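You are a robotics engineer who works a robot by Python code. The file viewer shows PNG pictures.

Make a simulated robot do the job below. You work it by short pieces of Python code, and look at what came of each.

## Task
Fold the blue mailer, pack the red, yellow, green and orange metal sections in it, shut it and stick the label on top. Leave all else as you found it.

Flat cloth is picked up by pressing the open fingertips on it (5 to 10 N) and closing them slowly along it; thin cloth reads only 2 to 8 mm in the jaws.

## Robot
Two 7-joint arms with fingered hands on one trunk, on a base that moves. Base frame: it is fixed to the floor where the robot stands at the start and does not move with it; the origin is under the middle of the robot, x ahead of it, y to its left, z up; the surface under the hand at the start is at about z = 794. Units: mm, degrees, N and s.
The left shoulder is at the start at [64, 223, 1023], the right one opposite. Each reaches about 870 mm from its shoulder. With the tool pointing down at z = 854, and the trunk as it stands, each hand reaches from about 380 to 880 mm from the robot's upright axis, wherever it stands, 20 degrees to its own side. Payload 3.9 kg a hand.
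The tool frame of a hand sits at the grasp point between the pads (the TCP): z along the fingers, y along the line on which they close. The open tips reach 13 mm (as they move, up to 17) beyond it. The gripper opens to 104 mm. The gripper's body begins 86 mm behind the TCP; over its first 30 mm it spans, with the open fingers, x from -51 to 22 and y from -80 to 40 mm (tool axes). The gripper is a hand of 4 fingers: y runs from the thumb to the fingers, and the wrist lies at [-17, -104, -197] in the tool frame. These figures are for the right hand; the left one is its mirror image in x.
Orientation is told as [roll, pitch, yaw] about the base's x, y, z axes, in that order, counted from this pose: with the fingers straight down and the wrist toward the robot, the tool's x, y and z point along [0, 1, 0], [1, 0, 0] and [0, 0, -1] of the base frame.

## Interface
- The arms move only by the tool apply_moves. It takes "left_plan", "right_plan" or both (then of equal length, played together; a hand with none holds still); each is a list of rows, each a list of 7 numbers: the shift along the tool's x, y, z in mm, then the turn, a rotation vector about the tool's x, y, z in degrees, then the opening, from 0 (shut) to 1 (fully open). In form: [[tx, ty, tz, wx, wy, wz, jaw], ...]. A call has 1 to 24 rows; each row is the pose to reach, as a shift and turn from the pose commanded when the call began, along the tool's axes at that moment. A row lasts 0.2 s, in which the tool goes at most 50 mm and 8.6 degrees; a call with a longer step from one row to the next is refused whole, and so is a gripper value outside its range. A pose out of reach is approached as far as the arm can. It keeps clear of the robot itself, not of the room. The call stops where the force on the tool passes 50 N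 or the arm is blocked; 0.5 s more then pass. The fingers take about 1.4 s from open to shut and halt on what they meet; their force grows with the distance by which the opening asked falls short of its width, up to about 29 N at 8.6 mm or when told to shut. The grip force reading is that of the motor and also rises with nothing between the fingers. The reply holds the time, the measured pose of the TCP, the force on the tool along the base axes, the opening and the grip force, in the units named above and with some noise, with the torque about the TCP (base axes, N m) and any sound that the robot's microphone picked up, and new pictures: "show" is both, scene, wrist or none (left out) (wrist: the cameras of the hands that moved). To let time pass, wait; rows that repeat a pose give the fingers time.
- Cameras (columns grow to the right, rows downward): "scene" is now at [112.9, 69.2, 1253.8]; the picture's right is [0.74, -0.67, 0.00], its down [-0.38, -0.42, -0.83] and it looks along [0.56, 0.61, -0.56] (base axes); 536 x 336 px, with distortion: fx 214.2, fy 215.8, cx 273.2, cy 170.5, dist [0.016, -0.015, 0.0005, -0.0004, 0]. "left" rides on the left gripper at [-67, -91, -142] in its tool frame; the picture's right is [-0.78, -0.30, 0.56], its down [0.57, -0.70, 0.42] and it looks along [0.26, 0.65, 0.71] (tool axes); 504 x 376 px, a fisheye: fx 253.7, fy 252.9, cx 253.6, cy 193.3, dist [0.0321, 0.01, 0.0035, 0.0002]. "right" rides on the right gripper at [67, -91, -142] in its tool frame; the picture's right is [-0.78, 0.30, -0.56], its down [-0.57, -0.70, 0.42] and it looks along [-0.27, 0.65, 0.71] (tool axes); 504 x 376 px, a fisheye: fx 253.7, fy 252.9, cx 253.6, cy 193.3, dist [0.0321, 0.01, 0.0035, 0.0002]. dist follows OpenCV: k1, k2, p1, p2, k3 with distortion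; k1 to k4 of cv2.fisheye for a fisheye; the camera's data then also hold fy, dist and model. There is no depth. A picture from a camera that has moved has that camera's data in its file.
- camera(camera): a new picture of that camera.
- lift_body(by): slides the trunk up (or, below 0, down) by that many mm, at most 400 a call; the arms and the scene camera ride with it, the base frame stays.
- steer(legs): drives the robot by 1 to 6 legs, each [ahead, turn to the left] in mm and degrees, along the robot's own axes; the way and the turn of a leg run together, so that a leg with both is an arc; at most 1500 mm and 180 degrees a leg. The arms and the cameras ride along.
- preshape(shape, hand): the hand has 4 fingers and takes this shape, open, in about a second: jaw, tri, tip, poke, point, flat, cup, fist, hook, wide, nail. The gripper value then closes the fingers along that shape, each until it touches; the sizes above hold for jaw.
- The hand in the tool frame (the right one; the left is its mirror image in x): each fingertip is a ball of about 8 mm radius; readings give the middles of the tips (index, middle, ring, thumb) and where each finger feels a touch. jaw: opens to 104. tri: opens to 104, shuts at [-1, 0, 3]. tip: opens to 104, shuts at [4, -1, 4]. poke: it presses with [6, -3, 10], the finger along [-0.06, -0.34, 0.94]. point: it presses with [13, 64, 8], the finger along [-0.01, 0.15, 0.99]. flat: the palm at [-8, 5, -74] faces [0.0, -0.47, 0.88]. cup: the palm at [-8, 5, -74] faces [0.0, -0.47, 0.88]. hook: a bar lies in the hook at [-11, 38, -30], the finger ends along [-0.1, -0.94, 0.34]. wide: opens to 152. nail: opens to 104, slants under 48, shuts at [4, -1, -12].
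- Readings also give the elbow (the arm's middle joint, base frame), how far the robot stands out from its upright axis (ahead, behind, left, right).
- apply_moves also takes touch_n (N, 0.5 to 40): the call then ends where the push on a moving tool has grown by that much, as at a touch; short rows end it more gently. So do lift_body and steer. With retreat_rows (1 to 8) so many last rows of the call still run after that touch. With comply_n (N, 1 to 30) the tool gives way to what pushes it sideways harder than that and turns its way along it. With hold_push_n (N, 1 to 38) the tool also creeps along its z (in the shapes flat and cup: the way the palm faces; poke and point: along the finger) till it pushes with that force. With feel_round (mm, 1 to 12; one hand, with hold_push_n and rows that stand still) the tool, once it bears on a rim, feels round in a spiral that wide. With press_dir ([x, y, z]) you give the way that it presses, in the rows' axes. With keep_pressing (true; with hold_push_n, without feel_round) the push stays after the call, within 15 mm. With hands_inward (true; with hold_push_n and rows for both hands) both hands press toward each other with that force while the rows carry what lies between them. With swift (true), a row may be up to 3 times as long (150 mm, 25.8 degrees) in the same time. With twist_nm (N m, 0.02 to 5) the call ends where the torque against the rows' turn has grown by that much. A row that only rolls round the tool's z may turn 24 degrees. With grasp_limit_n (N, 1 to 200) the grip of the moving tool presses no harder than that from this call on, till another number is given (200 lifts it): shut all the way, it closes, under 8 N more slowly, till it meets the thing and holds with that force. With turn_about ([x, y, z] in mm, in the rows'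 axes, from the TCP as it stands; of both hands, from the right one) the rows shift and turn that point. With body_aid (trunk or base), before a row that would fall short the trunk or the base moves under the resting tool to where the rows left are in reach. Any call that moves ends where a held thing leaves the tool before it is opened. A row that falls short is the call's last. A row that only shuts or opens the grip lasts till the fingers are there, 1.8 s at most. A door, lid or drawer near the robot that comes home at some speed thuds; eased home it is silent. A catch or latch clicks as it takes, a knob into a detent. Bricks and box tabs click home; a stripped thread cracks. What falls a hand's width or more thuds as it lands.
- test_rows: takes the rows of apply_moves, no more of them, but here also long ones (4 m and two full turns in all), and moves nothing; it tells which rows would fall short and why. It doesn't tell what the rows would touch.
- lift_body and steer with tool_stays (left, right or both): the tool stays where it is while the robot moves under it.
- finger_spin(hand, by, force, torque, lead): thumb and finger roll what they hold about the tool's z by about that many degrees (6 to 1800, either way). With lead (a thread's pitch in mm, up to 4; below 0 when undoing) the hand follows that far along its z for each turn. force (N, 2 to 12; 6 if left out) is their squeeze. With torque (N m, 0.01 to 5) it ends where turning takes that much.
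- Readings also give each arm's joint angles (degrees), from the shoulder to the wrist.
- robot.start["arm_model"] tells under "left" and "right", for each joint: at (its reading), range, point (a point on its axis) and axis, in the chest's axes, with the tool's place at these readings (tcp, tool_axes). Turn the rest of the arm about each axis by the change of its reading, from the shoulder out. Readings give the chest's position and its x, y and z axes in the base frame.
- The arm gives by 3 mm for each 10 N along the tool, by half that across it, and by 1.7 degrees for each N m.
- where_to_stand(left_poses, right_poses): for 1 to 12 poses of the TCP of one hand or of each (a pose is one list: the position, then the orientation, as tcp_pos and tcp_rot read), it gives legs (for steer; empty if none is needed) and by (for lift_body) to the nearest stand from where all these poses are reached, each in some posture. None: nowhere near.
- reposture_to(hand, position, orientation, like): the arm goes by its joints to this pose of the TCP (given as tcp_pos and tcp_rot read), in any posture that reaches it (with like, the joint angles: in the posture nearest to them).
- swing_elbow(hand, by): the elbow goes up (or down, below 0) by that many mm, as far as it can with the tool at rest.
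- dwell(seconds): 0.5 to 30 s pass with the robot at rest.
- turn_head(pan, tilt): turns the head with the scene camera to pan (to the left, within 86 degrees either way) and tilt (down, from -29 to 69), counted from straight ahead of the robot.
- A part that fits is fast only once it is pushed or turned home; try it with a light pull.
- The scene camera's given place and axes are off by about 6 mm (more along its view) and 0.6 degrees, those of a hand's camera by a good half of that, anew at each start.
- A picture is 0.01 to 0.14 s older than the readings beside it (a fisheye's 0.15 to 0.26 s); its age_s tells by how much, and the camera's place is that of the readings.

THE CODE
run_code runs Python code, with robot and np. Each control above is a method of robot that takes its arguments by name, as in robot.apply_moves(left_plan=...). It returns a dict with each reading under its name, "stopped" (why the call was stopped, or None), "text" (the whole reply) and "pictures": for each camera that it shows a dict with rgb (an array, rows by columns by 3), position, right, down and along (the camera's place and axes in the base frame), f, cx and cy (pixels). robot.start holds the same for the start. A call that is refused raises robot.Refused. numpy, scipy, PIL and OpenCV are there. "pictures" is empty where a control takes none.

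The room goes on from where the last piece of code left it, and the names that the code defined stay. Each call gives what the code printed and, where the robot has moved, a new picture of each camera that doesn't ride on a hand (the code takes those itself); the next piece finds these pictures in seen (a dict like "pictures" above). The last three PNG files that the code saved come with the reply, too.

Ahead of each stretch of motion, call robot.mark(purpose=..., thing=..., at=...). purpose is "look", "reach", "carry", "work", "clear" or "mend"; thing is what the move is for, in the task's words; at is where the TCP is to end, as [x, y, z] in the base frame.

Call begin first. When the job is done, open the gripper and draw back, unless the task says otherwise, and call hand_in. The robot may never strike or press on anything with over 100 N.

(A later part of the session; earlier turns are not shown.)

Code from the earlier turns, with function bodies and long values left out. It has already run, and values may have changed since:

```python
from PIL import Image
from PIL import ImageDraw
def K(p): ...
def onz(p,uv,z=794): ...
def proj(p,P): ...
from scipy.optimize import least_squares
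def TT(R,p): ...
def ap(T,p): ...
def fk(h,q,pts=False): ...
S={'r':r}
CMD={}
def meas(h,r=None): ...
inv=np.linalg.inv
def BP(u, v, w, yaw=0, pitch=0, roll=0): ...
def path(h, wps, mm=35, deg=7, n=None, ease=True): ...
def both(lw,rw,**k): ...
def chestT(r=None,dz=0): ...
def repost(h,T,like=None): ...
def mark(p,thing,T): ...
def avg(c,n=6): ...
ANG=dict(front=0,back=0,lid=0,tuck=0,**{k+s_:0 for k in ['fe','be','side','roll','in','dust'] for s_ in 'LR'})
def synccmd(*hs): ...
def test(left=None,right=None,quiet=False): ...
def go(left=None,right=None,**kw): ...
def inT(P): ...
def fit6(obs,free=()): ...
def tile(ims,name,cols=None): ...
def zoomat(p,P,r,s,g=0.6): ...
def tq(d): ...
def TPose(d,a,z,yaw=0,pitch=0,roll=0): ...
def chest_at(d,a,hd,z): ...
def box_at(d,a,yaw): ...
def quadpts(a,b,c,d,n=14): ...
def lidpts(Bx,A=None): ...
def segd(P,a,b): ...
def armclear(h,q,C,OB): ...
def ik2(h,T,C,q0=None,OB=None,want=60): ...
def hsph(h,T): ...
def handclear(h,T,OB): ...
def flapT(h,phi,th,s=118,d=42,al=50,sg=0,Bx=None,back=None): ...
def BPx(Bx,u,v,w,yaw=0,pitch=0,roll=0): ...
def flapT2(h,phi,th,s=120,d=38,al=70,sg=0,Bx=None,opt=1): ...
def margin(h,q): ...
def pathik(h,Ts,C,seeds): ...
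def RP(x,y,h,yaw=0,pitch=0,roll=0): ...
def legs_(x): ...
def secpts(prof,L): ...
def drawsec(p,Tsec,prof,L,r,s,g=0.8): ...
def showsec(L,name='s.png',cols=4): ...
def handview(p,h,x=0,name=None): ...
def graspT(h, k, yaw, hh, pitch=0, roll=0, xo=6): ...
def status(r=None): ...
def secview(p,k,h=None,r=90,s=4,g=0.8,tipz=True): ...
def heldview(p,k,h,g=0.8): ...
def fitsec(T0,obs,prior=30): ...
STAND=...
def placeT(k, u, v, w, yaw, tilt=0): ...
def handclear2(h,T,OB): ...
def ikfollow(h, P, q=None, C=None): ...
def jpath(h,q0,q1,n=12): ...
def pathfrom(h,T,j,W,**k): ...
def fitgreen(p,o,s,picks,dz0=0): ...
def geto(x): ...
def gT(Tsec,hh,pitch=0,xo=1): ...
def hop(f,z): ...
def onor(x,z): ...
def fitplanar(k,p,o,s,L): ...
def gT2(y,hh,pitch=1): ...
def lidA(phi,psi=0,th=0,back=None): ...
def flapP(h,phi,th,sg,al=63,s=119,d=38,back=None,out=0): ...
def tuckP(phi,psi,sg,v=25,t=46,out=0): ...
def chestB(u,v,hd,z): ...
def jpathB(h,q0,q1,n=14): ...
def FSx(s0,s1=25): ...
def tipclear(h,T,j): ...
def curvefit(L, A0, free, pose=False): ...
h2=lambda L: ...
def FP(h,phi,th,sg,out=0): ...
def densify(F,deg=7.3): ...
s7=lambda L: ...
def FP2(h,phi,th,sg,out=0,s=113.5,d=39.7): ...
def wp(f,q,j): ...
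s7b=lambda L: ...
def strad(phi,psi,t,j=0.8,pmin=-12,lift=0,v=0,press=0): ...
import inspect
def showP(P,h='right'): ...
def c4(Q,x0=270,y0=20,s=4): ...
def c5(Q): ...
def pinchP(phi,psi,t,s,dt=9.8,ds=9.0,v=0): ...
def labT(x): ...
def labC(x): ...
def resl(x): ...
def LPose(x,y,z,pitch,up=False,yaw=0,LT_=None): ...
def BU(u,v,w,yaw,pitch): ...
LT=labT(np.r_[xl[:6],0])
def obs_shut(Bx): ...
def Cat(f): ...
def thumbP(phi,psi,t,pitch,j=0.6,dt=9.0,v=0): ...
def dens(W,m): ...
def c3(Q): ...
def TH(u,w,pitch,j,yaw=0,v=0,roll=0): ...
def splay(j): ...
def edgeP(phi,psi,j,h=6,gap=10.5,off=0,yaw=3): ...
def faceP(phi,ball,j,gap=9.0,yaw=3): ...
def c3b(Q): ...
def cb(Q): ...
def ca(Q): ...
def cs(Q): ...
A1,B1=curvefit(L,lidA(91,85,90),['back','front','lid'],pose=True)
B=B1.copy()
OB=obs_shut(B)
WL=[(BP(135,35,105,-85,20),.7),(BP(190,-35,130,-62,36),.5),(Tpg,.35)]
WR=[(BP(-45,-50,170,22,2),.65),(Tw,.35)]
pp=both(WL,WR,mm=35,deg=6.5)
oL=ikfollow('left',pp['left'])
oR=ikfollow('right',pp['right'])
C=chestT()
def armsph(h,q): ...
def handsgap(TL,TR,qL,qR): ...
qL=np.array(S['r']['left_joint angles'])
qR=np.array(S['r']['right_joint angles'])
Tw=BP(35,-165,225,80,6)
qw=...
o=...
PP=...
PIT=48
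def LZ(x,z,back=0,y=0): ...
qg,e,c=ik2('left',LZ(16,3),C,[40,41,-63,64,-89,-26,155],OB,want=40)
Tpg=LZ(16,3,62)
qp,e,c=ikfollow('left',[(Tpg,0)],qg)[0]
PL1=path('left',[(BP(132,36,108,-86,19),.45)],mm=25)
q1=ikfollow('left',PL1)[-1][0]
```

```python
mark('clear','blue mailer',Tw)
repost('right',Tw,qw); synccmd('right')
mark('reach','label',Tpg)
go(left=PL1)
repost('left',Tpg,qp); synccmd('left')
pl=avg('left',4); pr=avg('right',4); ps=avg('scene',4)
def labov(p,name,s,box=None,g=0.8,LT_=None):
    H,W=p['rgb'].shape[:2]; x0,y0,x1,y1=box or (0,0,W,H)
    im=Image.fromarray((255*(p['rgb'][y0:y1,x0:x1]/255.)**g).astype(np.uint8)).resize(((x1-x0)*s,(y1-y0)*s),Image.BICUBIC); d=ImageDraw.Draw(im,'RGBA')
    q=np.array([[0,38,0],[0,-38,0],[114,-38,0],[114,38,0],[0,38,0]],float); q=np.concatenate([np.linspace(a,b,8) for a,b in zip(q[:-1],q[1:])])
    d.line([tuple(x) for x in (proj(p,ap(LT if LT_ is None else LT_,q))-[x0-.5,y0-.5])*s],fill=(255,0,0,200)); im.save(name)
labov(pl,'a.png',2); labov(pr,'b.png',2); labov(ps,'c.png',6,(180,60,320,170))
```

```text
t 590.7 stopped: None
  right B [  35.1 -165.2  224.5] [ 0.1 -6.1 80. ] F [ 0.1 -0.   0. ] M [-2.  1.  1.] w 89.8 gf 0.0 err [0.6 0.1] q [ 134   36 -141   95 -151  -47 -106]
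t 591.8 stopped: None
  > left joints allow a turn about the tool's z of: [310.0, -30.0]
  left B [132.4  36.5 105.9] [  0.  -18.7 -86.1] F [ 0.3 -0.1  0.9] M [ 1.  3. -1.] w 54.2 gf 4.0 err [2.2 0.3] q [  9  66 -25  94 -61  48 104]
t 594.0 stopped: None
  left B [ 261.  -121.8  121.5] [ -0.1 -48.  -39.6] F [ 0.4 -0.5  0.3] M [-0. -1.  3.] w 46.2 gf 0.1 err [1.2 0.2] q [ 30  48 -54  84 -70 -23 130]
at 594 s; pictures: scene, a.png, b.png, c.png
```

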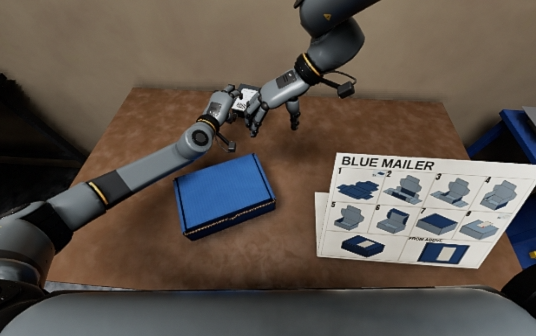

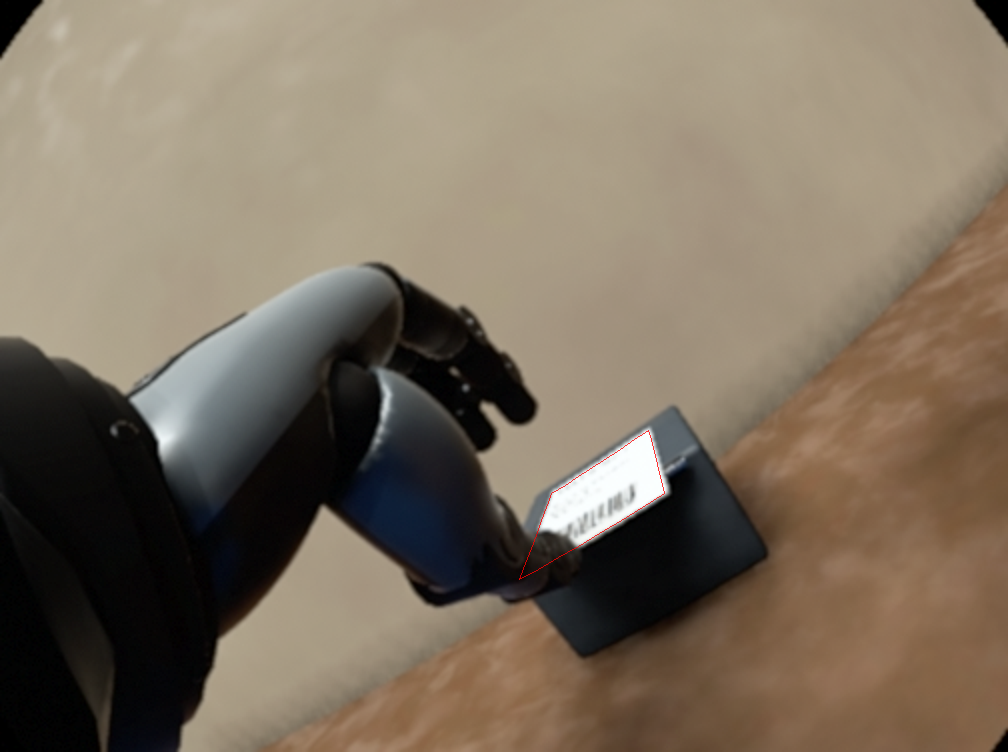

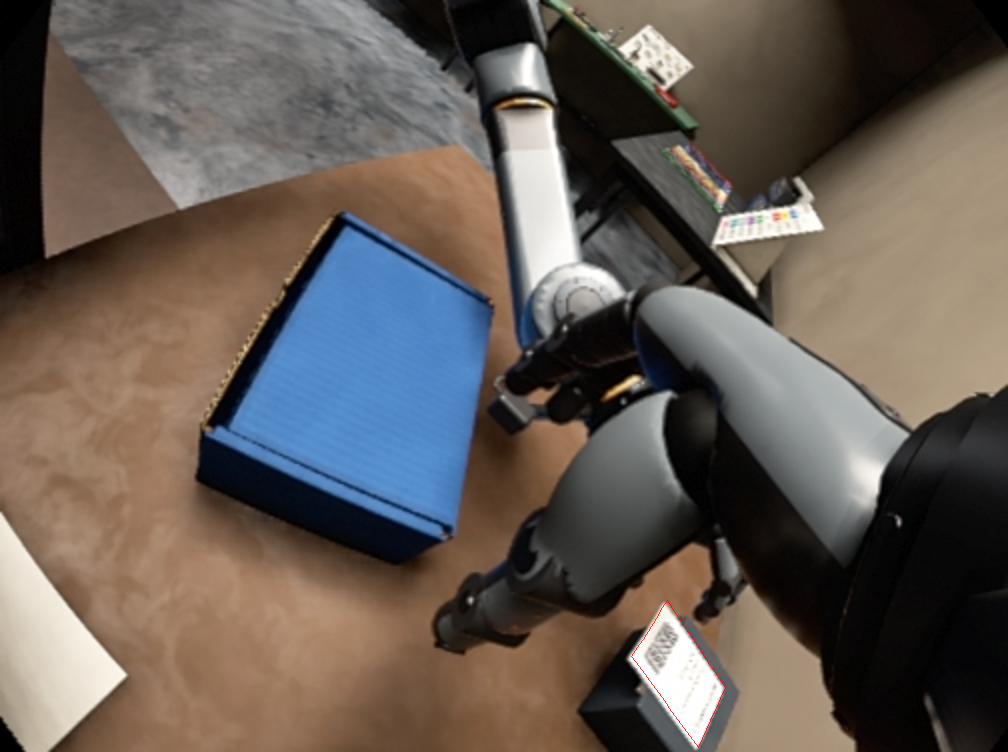

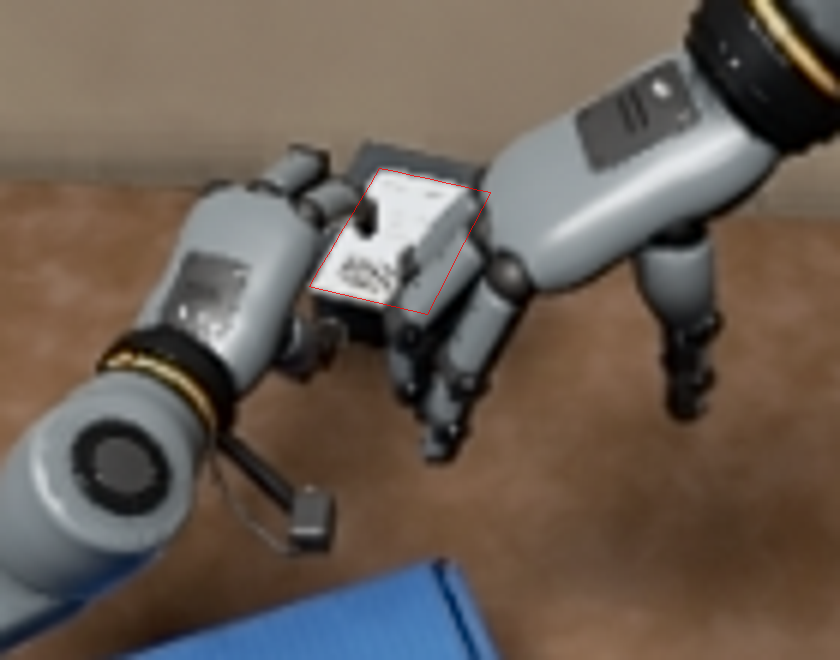

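```python
Tg=LZ(17,2)
P=path('left',[(LZ(17,2,12),.45),(Tg,.36)],mm=14)
mark('reach','label',Tg)
r=go(left=P,touch_n=3,grasp_limit_n=10)
pl=avg('left',4); pr=avg('right',4)
print(ap(inv(LT)@meas('left'),np.array(r['left_fingertips'])).round(1))
labov(pl,'a.png',6,(210,150,370,290)); labov(pr,'b.png',8,(280,270,390,376))
```

```text
t 597.0 stopped: None
  > left joints allow a turn about the tool's z of: [20.0, -70.0]
  left B [ 297.8 -152.4   77.5] [ -0.1 -48.  -39.7] F [ 0.5 -0.6  0.4] M [-4. -3.  2.] w 37.1 gf 0.1 err [1.5 0.3] q [ 38  40 -58  65 -89 -21 152]
[[ 38.4 -10.2  18.7]
 [ 37.8   9.6  17.9]
 [-27.2  29.   31.7]
 [  2.1  -0.9 -21.4]]
at 597 s; pictures: scene, a.png, b.png
```

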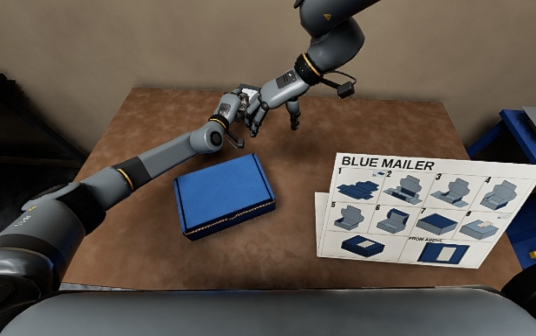

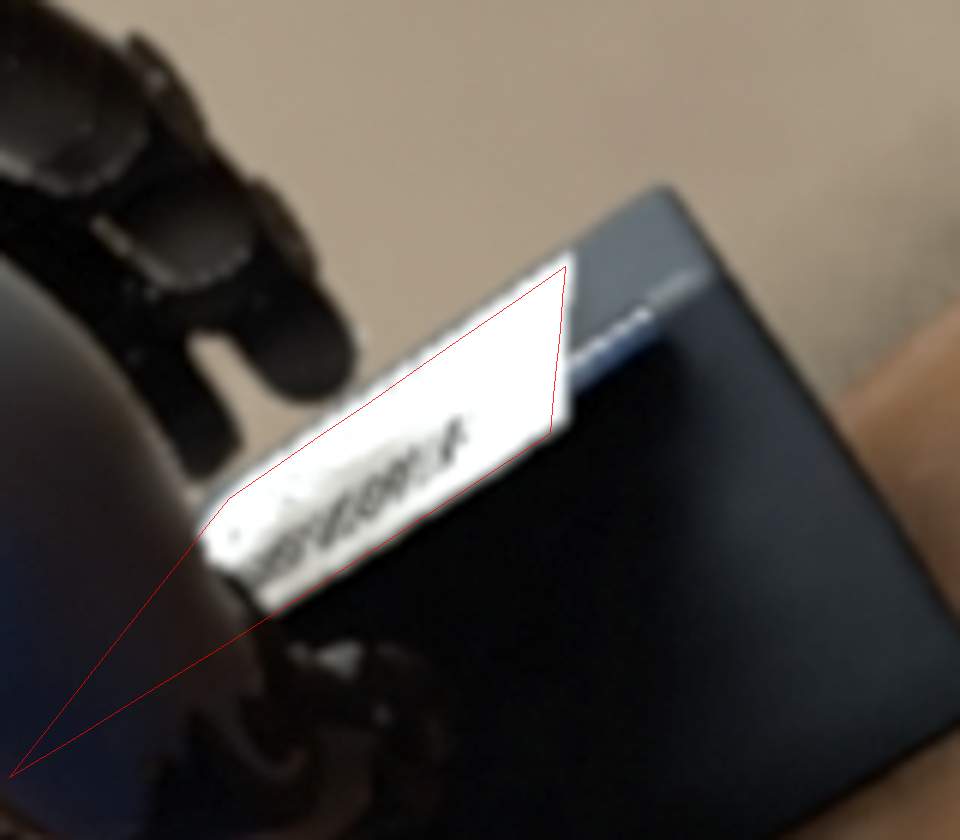

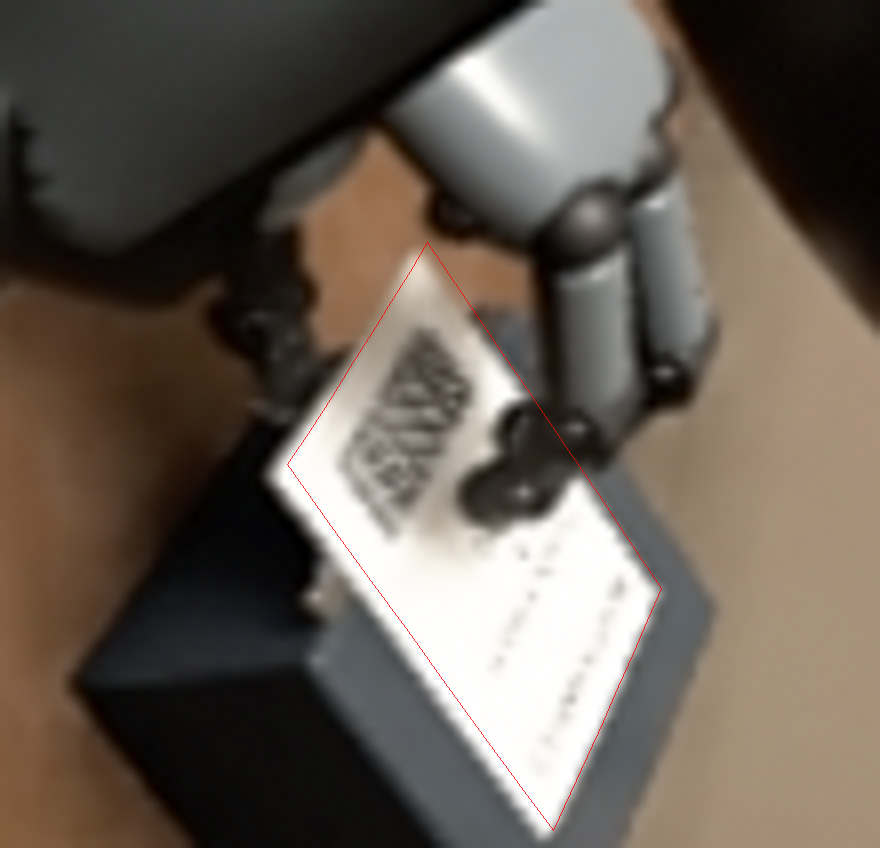

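```python
Tg2=LZ(15,7)
P=path('left',[(LZ(16.5,5),.2),(Tg2,0.0)],n=5,ease=False)+[(Tg2,0.0)]*3
mark('reach','label',Tg2)
r=go(left=P,grasp_limit_n=10)
pl=avg('left',4); pr=avg('right',4)
print(ap(inv(LT)@meas('left'),np.array(r['left_fingertips'])).round(1),r['left_fingertips'])
labov(pl,'a.png',6,(210,150,370,290)); labov(pr,'b.png',8,(280,270,390,376))
```

```text
t 599.9 stopped: None
  > left_mean force: [1.61, -0.23, 2.83]
  > left_touch: [[-6.8, 3.5, 5.9], [11.4, 3.2, 8.6], -, [0.0, -2.3, -3.4]]
  > right_mean force: [0.01, -0.12, -0.08]
  > left joints allow a turn about the tool's z of: [20.0, -70.0]
  left B [ 297.6 -151.9   84.4] [ -0.1 -48.3 -39.7] F [ 2.4 -2.1  2.8] M [-5. -9.  1.] w 2.1 gf 10.2 err [2.6 0.4] q [ 37  40 -57  66 -88 -21 150]
[[ 24.8  -7.4  11.6]
 [ 24.5   9.9  12.1]
 [-33.5  29.8  44.1]
 [ 13.5  -1.3   2.1]] [[-6.5, 7.6, 3.4], [10.8, 7.8, 2.8], [30.4, -7.0, -61.9], [-0.4, -7.0, 1.3]]
at 600 s; pictures: scene, a.png, b.png
```

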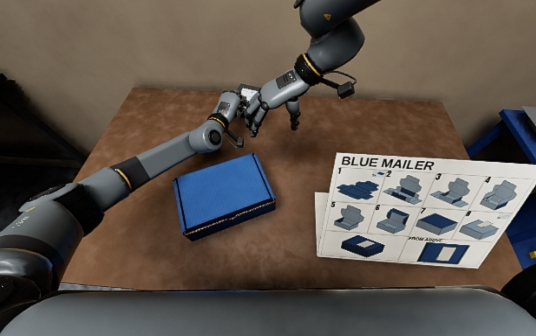

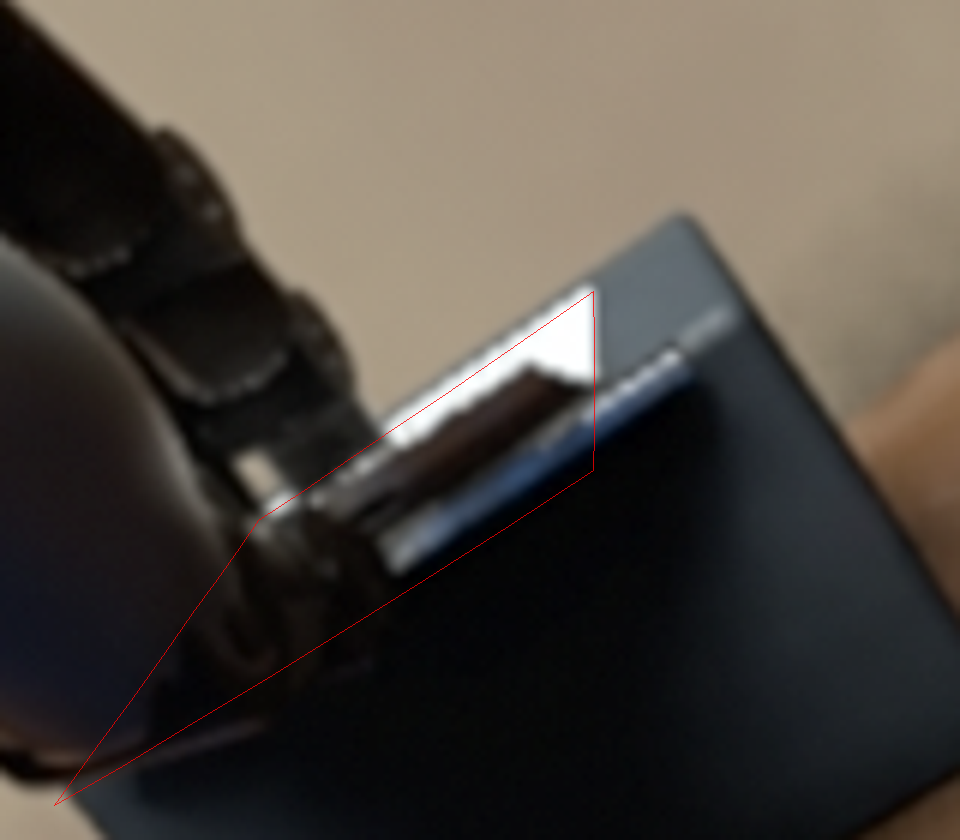

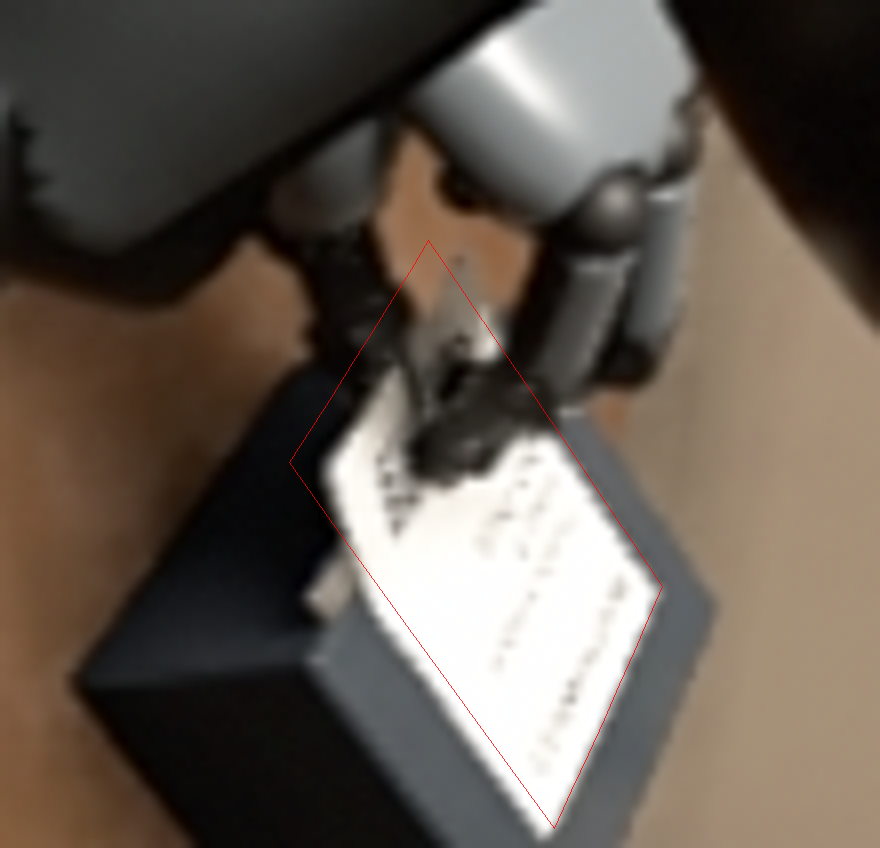

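```python
P=path('left',[LZ(29,33)],mm=5,ease=False)
mark('carry','label',P[-1][0])
r=go(left=P+[P[-1]]*2,touch_n=8)
print('F in label frame',(LT[:3,:3].T@np.array(r['left_mean force'] if 'left_mean force' in r else r['left_ft_force'])).round(1))
pl=avg('left',4); pr=avg('right',4)
labov(pl,'a.png',6,(210,160,370,310)); labov(pr,'b.png',8,(280,270,400,376))
```

```text
t 601.6 stopped: None
  > left_mean force: [-0.41, -0.15, 0.08]
  > left_touch: [[-7.4, -0.3, 3.1], [12.7, 0.5, 1.8], -, [-0.3, -0.1, 3.0]]
  > right_mean force: [0.1, -0.35, 0.22]
  > left joints allow a turn about the tool's z of: [20.0, -50.0]
  left B [ 308.  -159.2  108.7] [  0.  -48.  -39.3] F [ 0.6  0.6 -0.2] M [-0. -1.  0.] w 1.4 gf 10.3 err [1.  0.2] q [ 38  39 -54  67 -81 -19 142]
F in label frame [-0.4 -0.1  0.1]
at 602 s; pictures: scene, a.png, b.png
```

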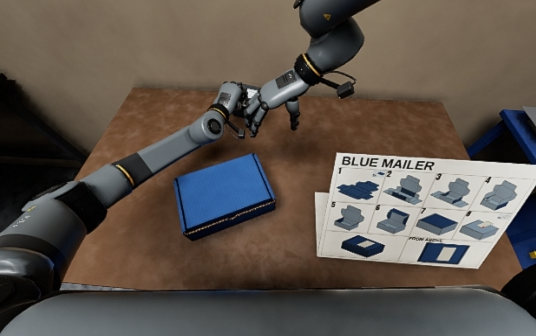

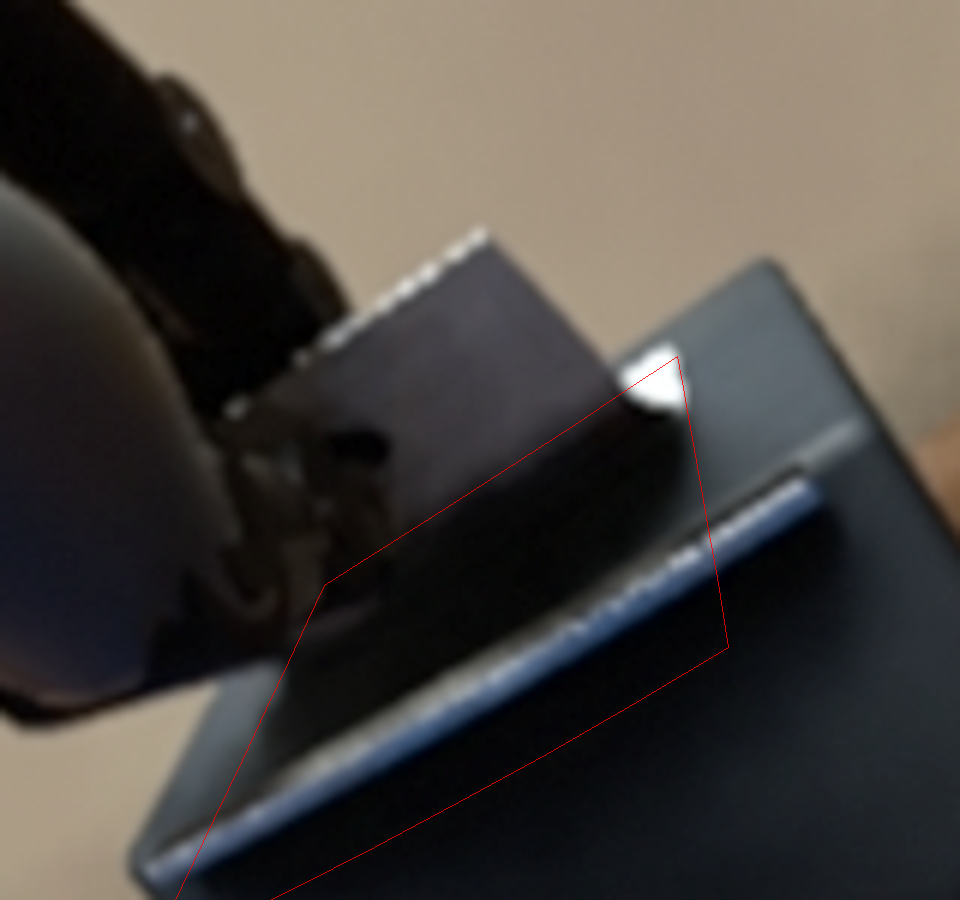

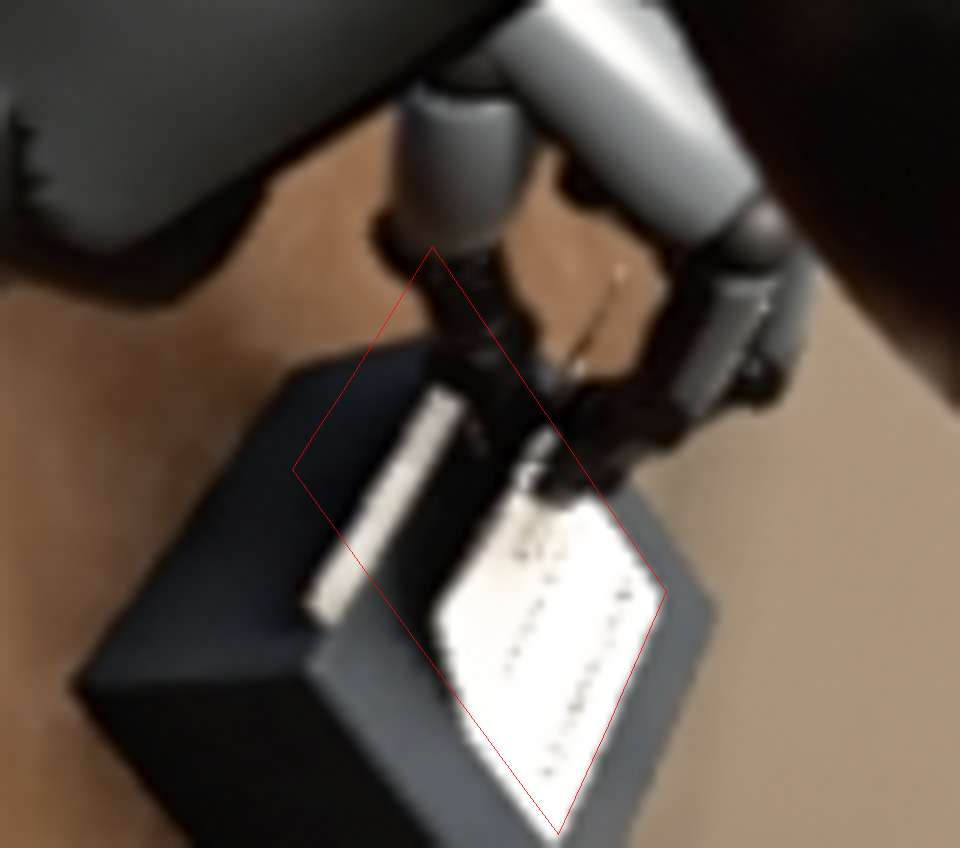

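```python
P=path('left',[LZ(47,72),LZ(46,95),LZ(36,118)],mm=9)
mark('carry','label',P[-1][0])
r=go(left=P)
pl=avg('left',4); pr=avg('right',4); ps=avg('scene',4)
labov(pl,'a.png',4,(170,140,420,376)); labov(pr,'b.png',6,(280,200,480,376)); labov(ps,'c.png',6,(180,40,320,170))
```

```text
t 604.3 stopped: None
  > left_touch: [[-7.2, -0.1, 3.1], [11.3, 0.9, 2.0], -, [-0.1, 0.3, 2.9]]
  > left joints allow a turn about the tool's z of: [260.0, -40.0]
  left B [ 310.5 -164.3  193.8] [  0.  -48.  -39.3] F [ 0.1 -0.1  0.1] M [ 2.  1. -1.] w 1.6 gf 10.2 err [2.5 0.2] q [ 43  46 -58  80 -49 -22 116]
at 604 s; pictures: scene, a.png, b.png, c.png
```

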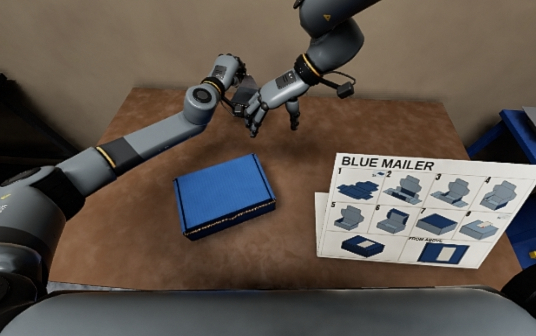

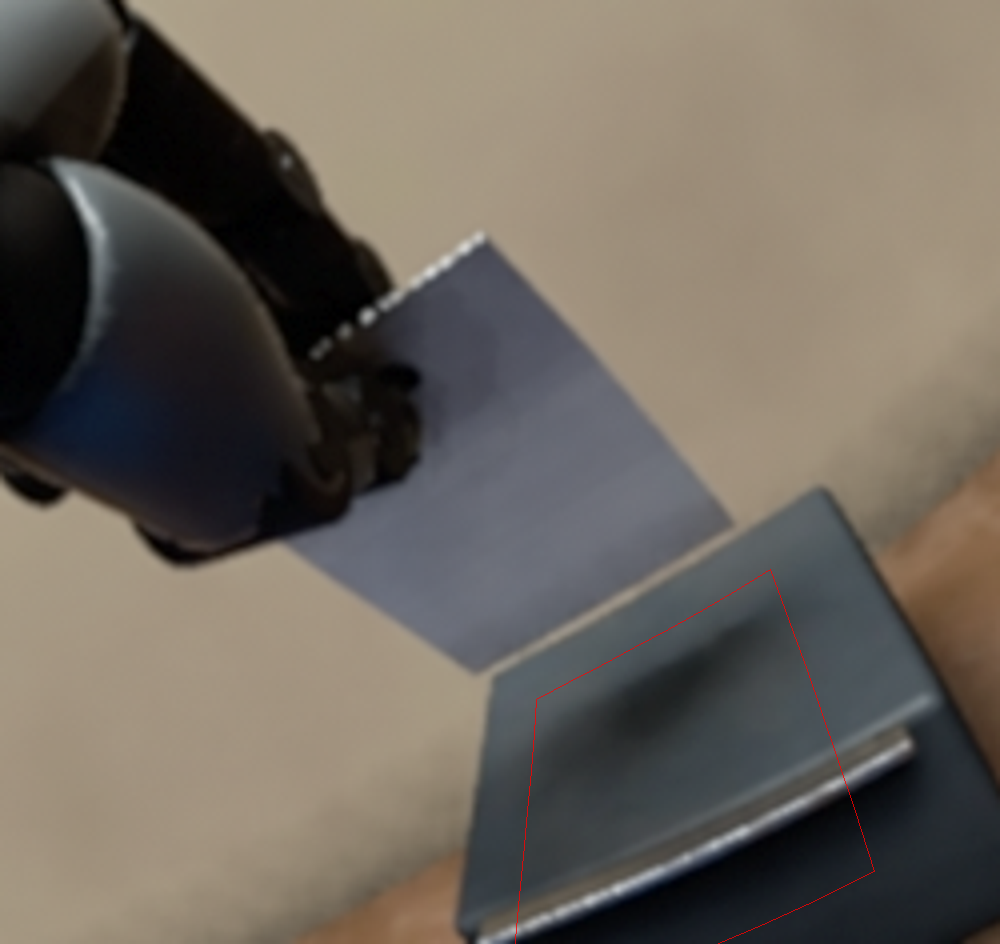

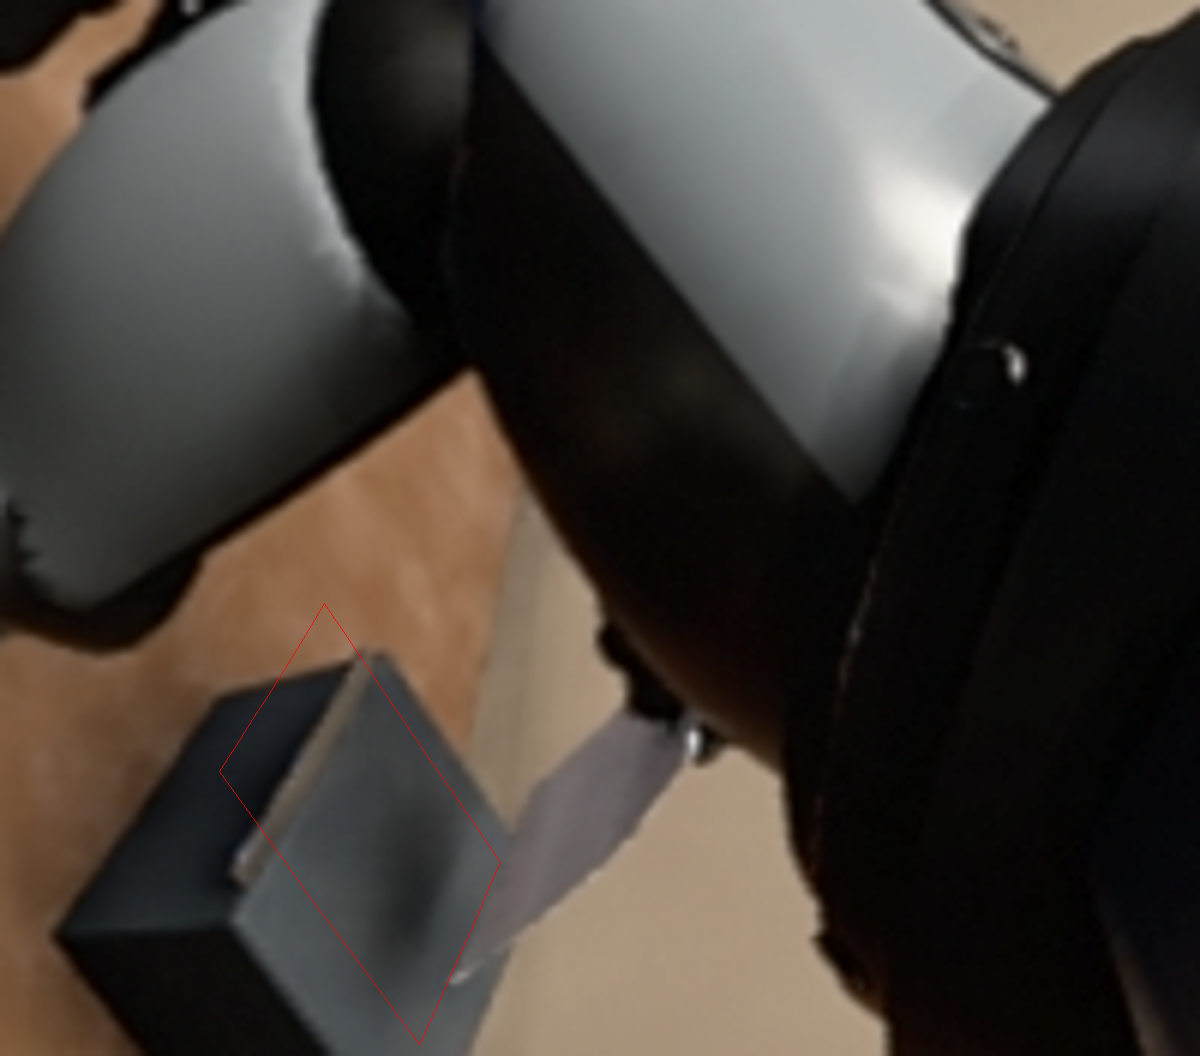

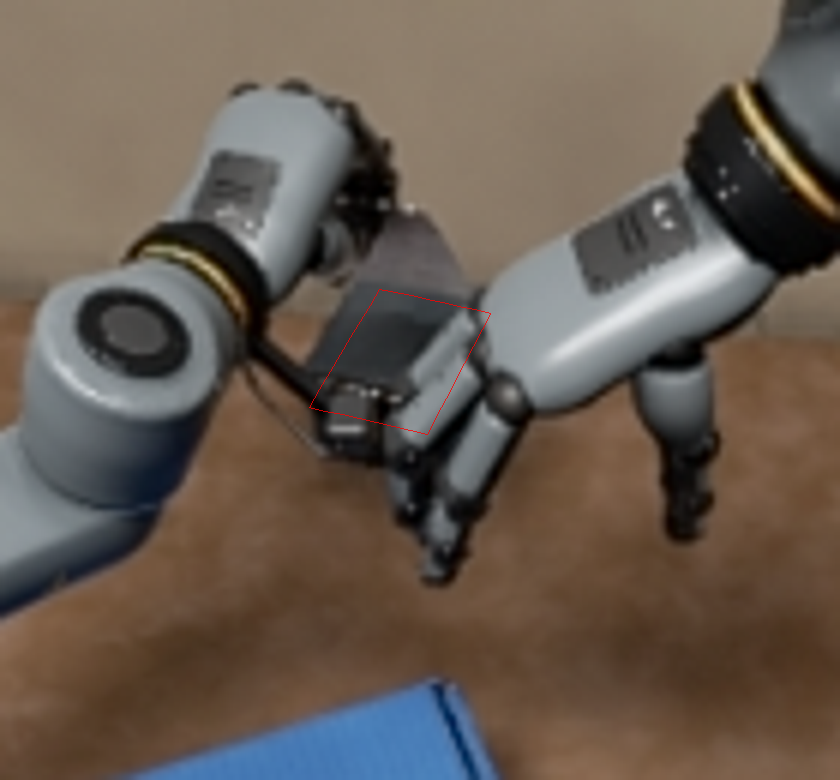

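```python
Tm=meas('left')
def pxa(q): return np.array([170+q[0]/4-.5,140+q[1]/4-.5])
def resf(x):
    a=np.array([x[0]-38,x[1],x[2]]); b=np.array([x[0]+38,x[1]+x[3],x[2]+x[4]])
    return np.r_[proj(pl,ap(Tm,a))[0]-pxa((734,523)),proj(pl,ap(Tm,b))[0]-pxa((476,674)),0.5*(proj(pr,ap(Tm,a))[0]-np.array([280+452/6-.5,200+982/6-.5])),x[3]/3,x[4]/3]
s=least_squares(resf,[0,-30,90,0,0]); print(s.x.round(1),s.fun.round(1)); far=np.array([s.x[0],s.x[1]+s.x[3]/2,s.x[2]+s.x[4]/2])
s2=least_squares(lambda x: proj(pl,ap(Tm,[s.x[0]-38,x[0],x[1]]))[0]-pxa((485,235)),[0,-10]); print('near',s2.x.round(1))
print('far rel. TCP in label frame',(LT[:3,:3].T@Tm[:3,:3]@far).round(1))
```

```text
[ -0.1 -29.   97.2  -0.5   0.6] [ 0.4  0.2 -0.2 -0.   1.2  0.1 -0.2  0.2]
near [ 5.  -9.9]
far rel. TCP in label frame [ 52.9   0.1 -87. ]
at 604 s; pictures: none, as the robot has not moved
```

```python
T1=BP(-2,-19,176,0,56)
P=path('left',[BP(190,-60,200,-26,51),BP(80,-15,194,-10,54),T1],mm=32,deg=6)
o=ikfollow('left',P); qw=np.array(S['r']['right_joint angles'])
print([(handsgap(T,CMD['right'],q,qw),round(c)) for (T,j),(q,e,c) in zip(P,o)],o[-1][0].round())
assert min(handsgap(T,CMD['right'],q,qw) for (T,j),(q,e,c) in zip(P,o))>20
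mark('carry','label',T1)
r=go(left=P+[P[-1]])
pl=avg('left',4); pr=avg('right',4); ps=avg('scene',4)
LG=B@TT(np.eye(3),[-52,-19,78.5])
labov(pl,'a.png',4,(170,140,420,376),LT_=LG); labov(pr,'b.png',5,(60,60,300,300),LT_=LG); labov(ps,'c.png',6,(150,130,300,260),LT_=LG)
```

```text
[(36, 128), (24, 119), (20, 115), (24, 113), (35, 111), (51, 110), (56, 107), (57, 103), (56, 99), (59, 94), (61, 91), (70, 94), (78, 99)] [ -2.  36. -66. 124. -81. -91.  91.]
Traceback (most recent call last):
  File "code291", line 5, in <module>
    assert min(handsgap(T,CMD['right'],q,qw) for (T,j),(q,e,c) in zip(P,o))>20
           ^^^^^^^^^^^^^^^^^^^^^^^^^^^^^^^^^^^^^^^^^^^^^^^^^^^^^^^^^^^^^^^^^^^
AssertionError
at 604 s; pictures: none, as the robot has not moved
```

```python
P=path('left',[BP(235,-78,197,-32,50),BP(160,-22,197,-22,52),BP(70,-8,192,-9,54),T1],mm=32,deg=6)
o=ikfollow('left',P); g=[handsgap(T,CMD['right'],q,qw) for (T,j),(q,e,c) in zip(P,o)]; print(g)
assert min(g)>25
mark('carry','label',T1)
r=go(left=P+[P[-1]])
pl=avg('left',4); pr=avg('right',4); ps=avg('scene',4)
LG=B@TT(np.eye(3),[-52,-19,78.5])
labov(pl,'a.png',4,(170,140,420,376),LT_=LG); labov(pr,'b.png',5,(60,60,300,300),LT_=LG); labov(ps,'c.png',6,(150,130,300,260),LT_=LG)
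```

```text
[39, 31, 30, 35, 44, 56, 70, 80, 72, 66, 66, 66, 72, 78]
t 607.6 stopped: None
  > left_touch: [[-7.1, -0.2, 3.1], [12.2, -0.2, 2.1], -, [-0.3, -0.9, 2.9]]
  > left joints allow a turn about the tool's z of: [60.0, -90.0]
  left B [ -1.4 -19.7 175.6] [ -0.1 -55.9  -0. ] F [0.6 0.3 1.1] M [-6. -3.  2.] w 0.7 gf 9.5 err [1.  0.1] q [  6  40 -73 124 -76 -99  93]
at 608 s; pictures: scene, a.png, b.png, c.png
```

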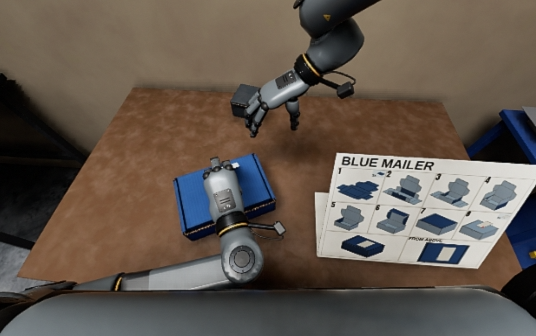

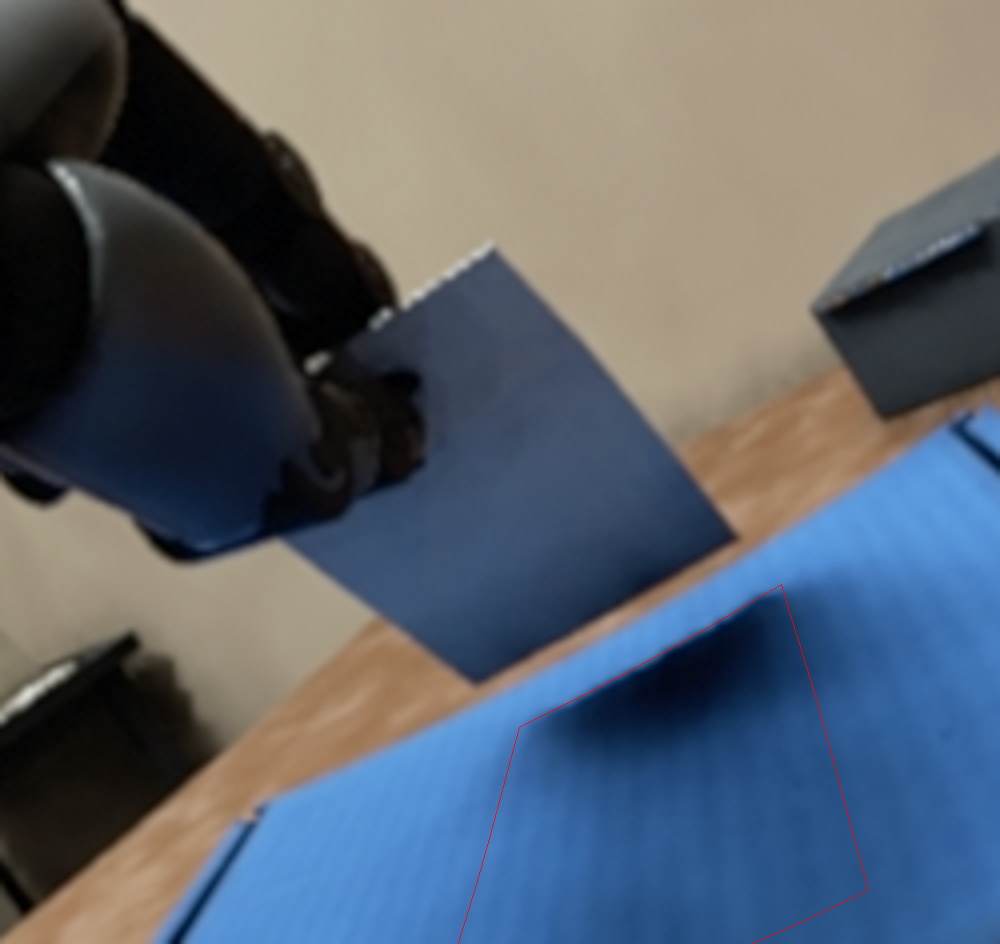

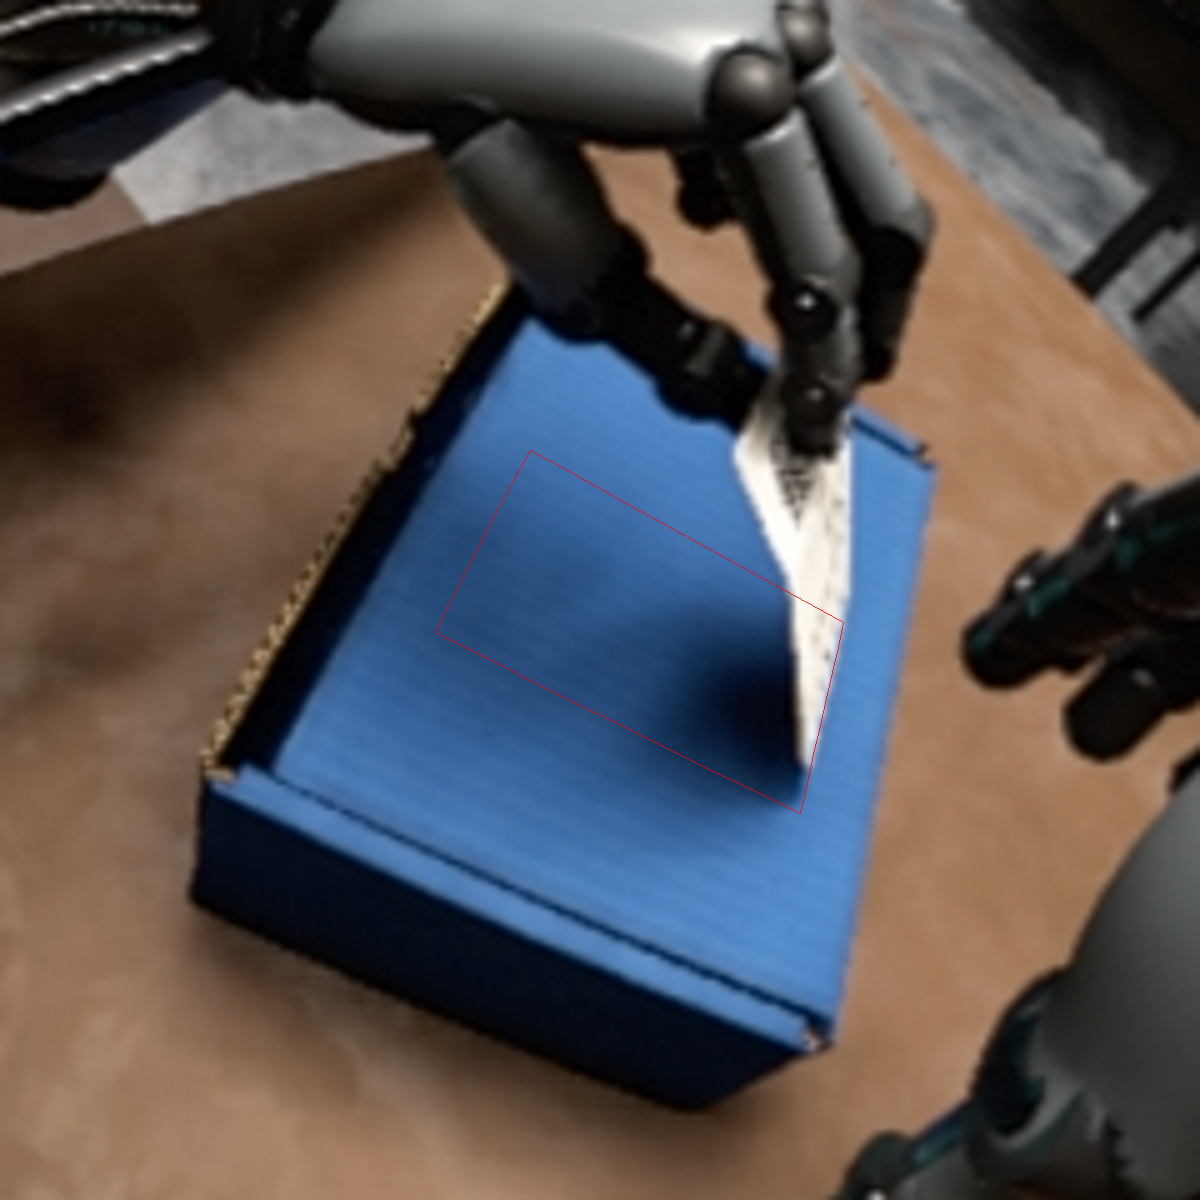

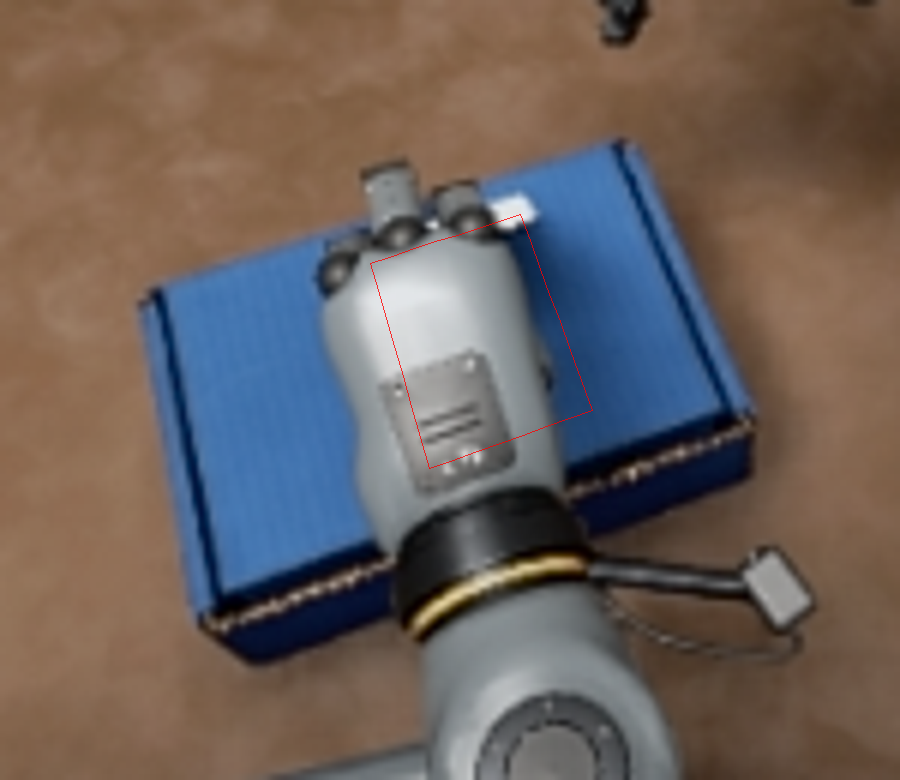

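```python
def pxb(q): return np.array([60+q[0]/5-.5,60+q[1]/5-.5])
def tri2(a,b):
    s=least_squares(lambda x: np.r_[proj(pl,ap(B,x))[0]-pxa(a),proj(pr,ap(B,x))[0]-pxb(b)],[30,-50,120]); return s.x.round(1),s.fun.round(1)
print('farR',tri2((738,538),(808,770)),'nearR',tri2((495,246),(735,457)),'kink',tri2((585,345),(790,590)))
Tm=meas('left'); 
def resf(x):
    a=np.array([x[0]-38,x[1],x[2]]); b=np.array([x[0]+38,x[1]+x[3],x[2]+x[4]])
    return np.r_[proj(pl,ap(Tm,a))[0]-pxa((738,538)),proj(pl,ap(Tm,b))[0]-pxa((477,685)),(proj(pr,ap(Tm,a))[0]-pxb((808,770))),x[3]/5,x[4]/5]
s=least_squares(resf,[0,-30,90,0,0]); x=s.x; print(x.round(1),s.fun.round(1),ap(inv(B)@Tm,[[x[0]-38,x[1],x[2]],[x[0]+38,x[1]+x[3],x[2]+x[4]]]).round(1))
print(ap(inv(B),onz(pr,np.array([pxb(q) for q in [(935,465),(833,1040),(272,770),(530,318)]]),B[2,3]+78.5)).round(1))
```

```text
farR (array([ 53.6, -55.6,  97.6]), array([ 0.3,  0.1,  0.3, -0.4])) nearR (array([-14.8, -57.5, 183.8]), array([ 0.2,  0. ,  0.1, -0.3])) kink (array([ 14.1, -56.9, 159.2]), array([ 1.3,  0.3,  0.9, -1.8]))
[  2.1 -33.6  89.6   1.    3.9] [ 0.6 -0.1 -0.4  0.2  0.4 -0.2  0.2  0.8] [[ 53.9 -55.8  97.5]
 [ 57.8  20.2  96.1]]
[[  83.8  117.5   78.5]
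 [  84.7 -120.2   78.5]
 [ -73.2 -114.8   78.5]
 [ -73.7   73.    78.5]]
at 608 s; pictures: none, as the robot has not moved
```

```python
W=[BP(3.5,-19.5,163,0,56),BP(3,-19.5,156,0,56)]+[BP(60.5-R_*np.cos(np.radians(a)),-19.5,78.5+R_*np.sin(np.radians(a)),0,56) for a,R_ in ((44,97.5),(35,98),(26,98),(18,97.5),(12.5,97))]
P=path('left',W,mm=8)
mark('carry','label',P[-1][0])
r=go(left=P+[P[-1]])
pl=avg('left',4); pr=avg('right',4); ps=avg('scene',4)
labov(pl,'a.png',4,(170,120,440,330),LT_=LG); labov(pr,'b.png',5,(60,60,300,300),LT_=LG); labov(ps,'c.png',6,(150,130,300,260),LT_=LG)
```

```text
t 610.5 stopped: None
  > left_touch: [[-7.2, -1.2, 2.6], [12.2, -0.4, 2.3], -, [-0.6, -1.5, 3.7]]
  > left joints allow a turn about the tool's z of: [100.0, -100.0]
  left B [-35.4 -20.8  98.6] [ -0.2 -55.9  -0. ] F [0.1 0.4 0.5] M [-1.  4.  3.] w 0.6 gf 10.2 err [2.  0.2] q [ -1  36 -75 112 -83 -97 103]
at 611 s; pictures: scene, a.png, b.png, c.png
```

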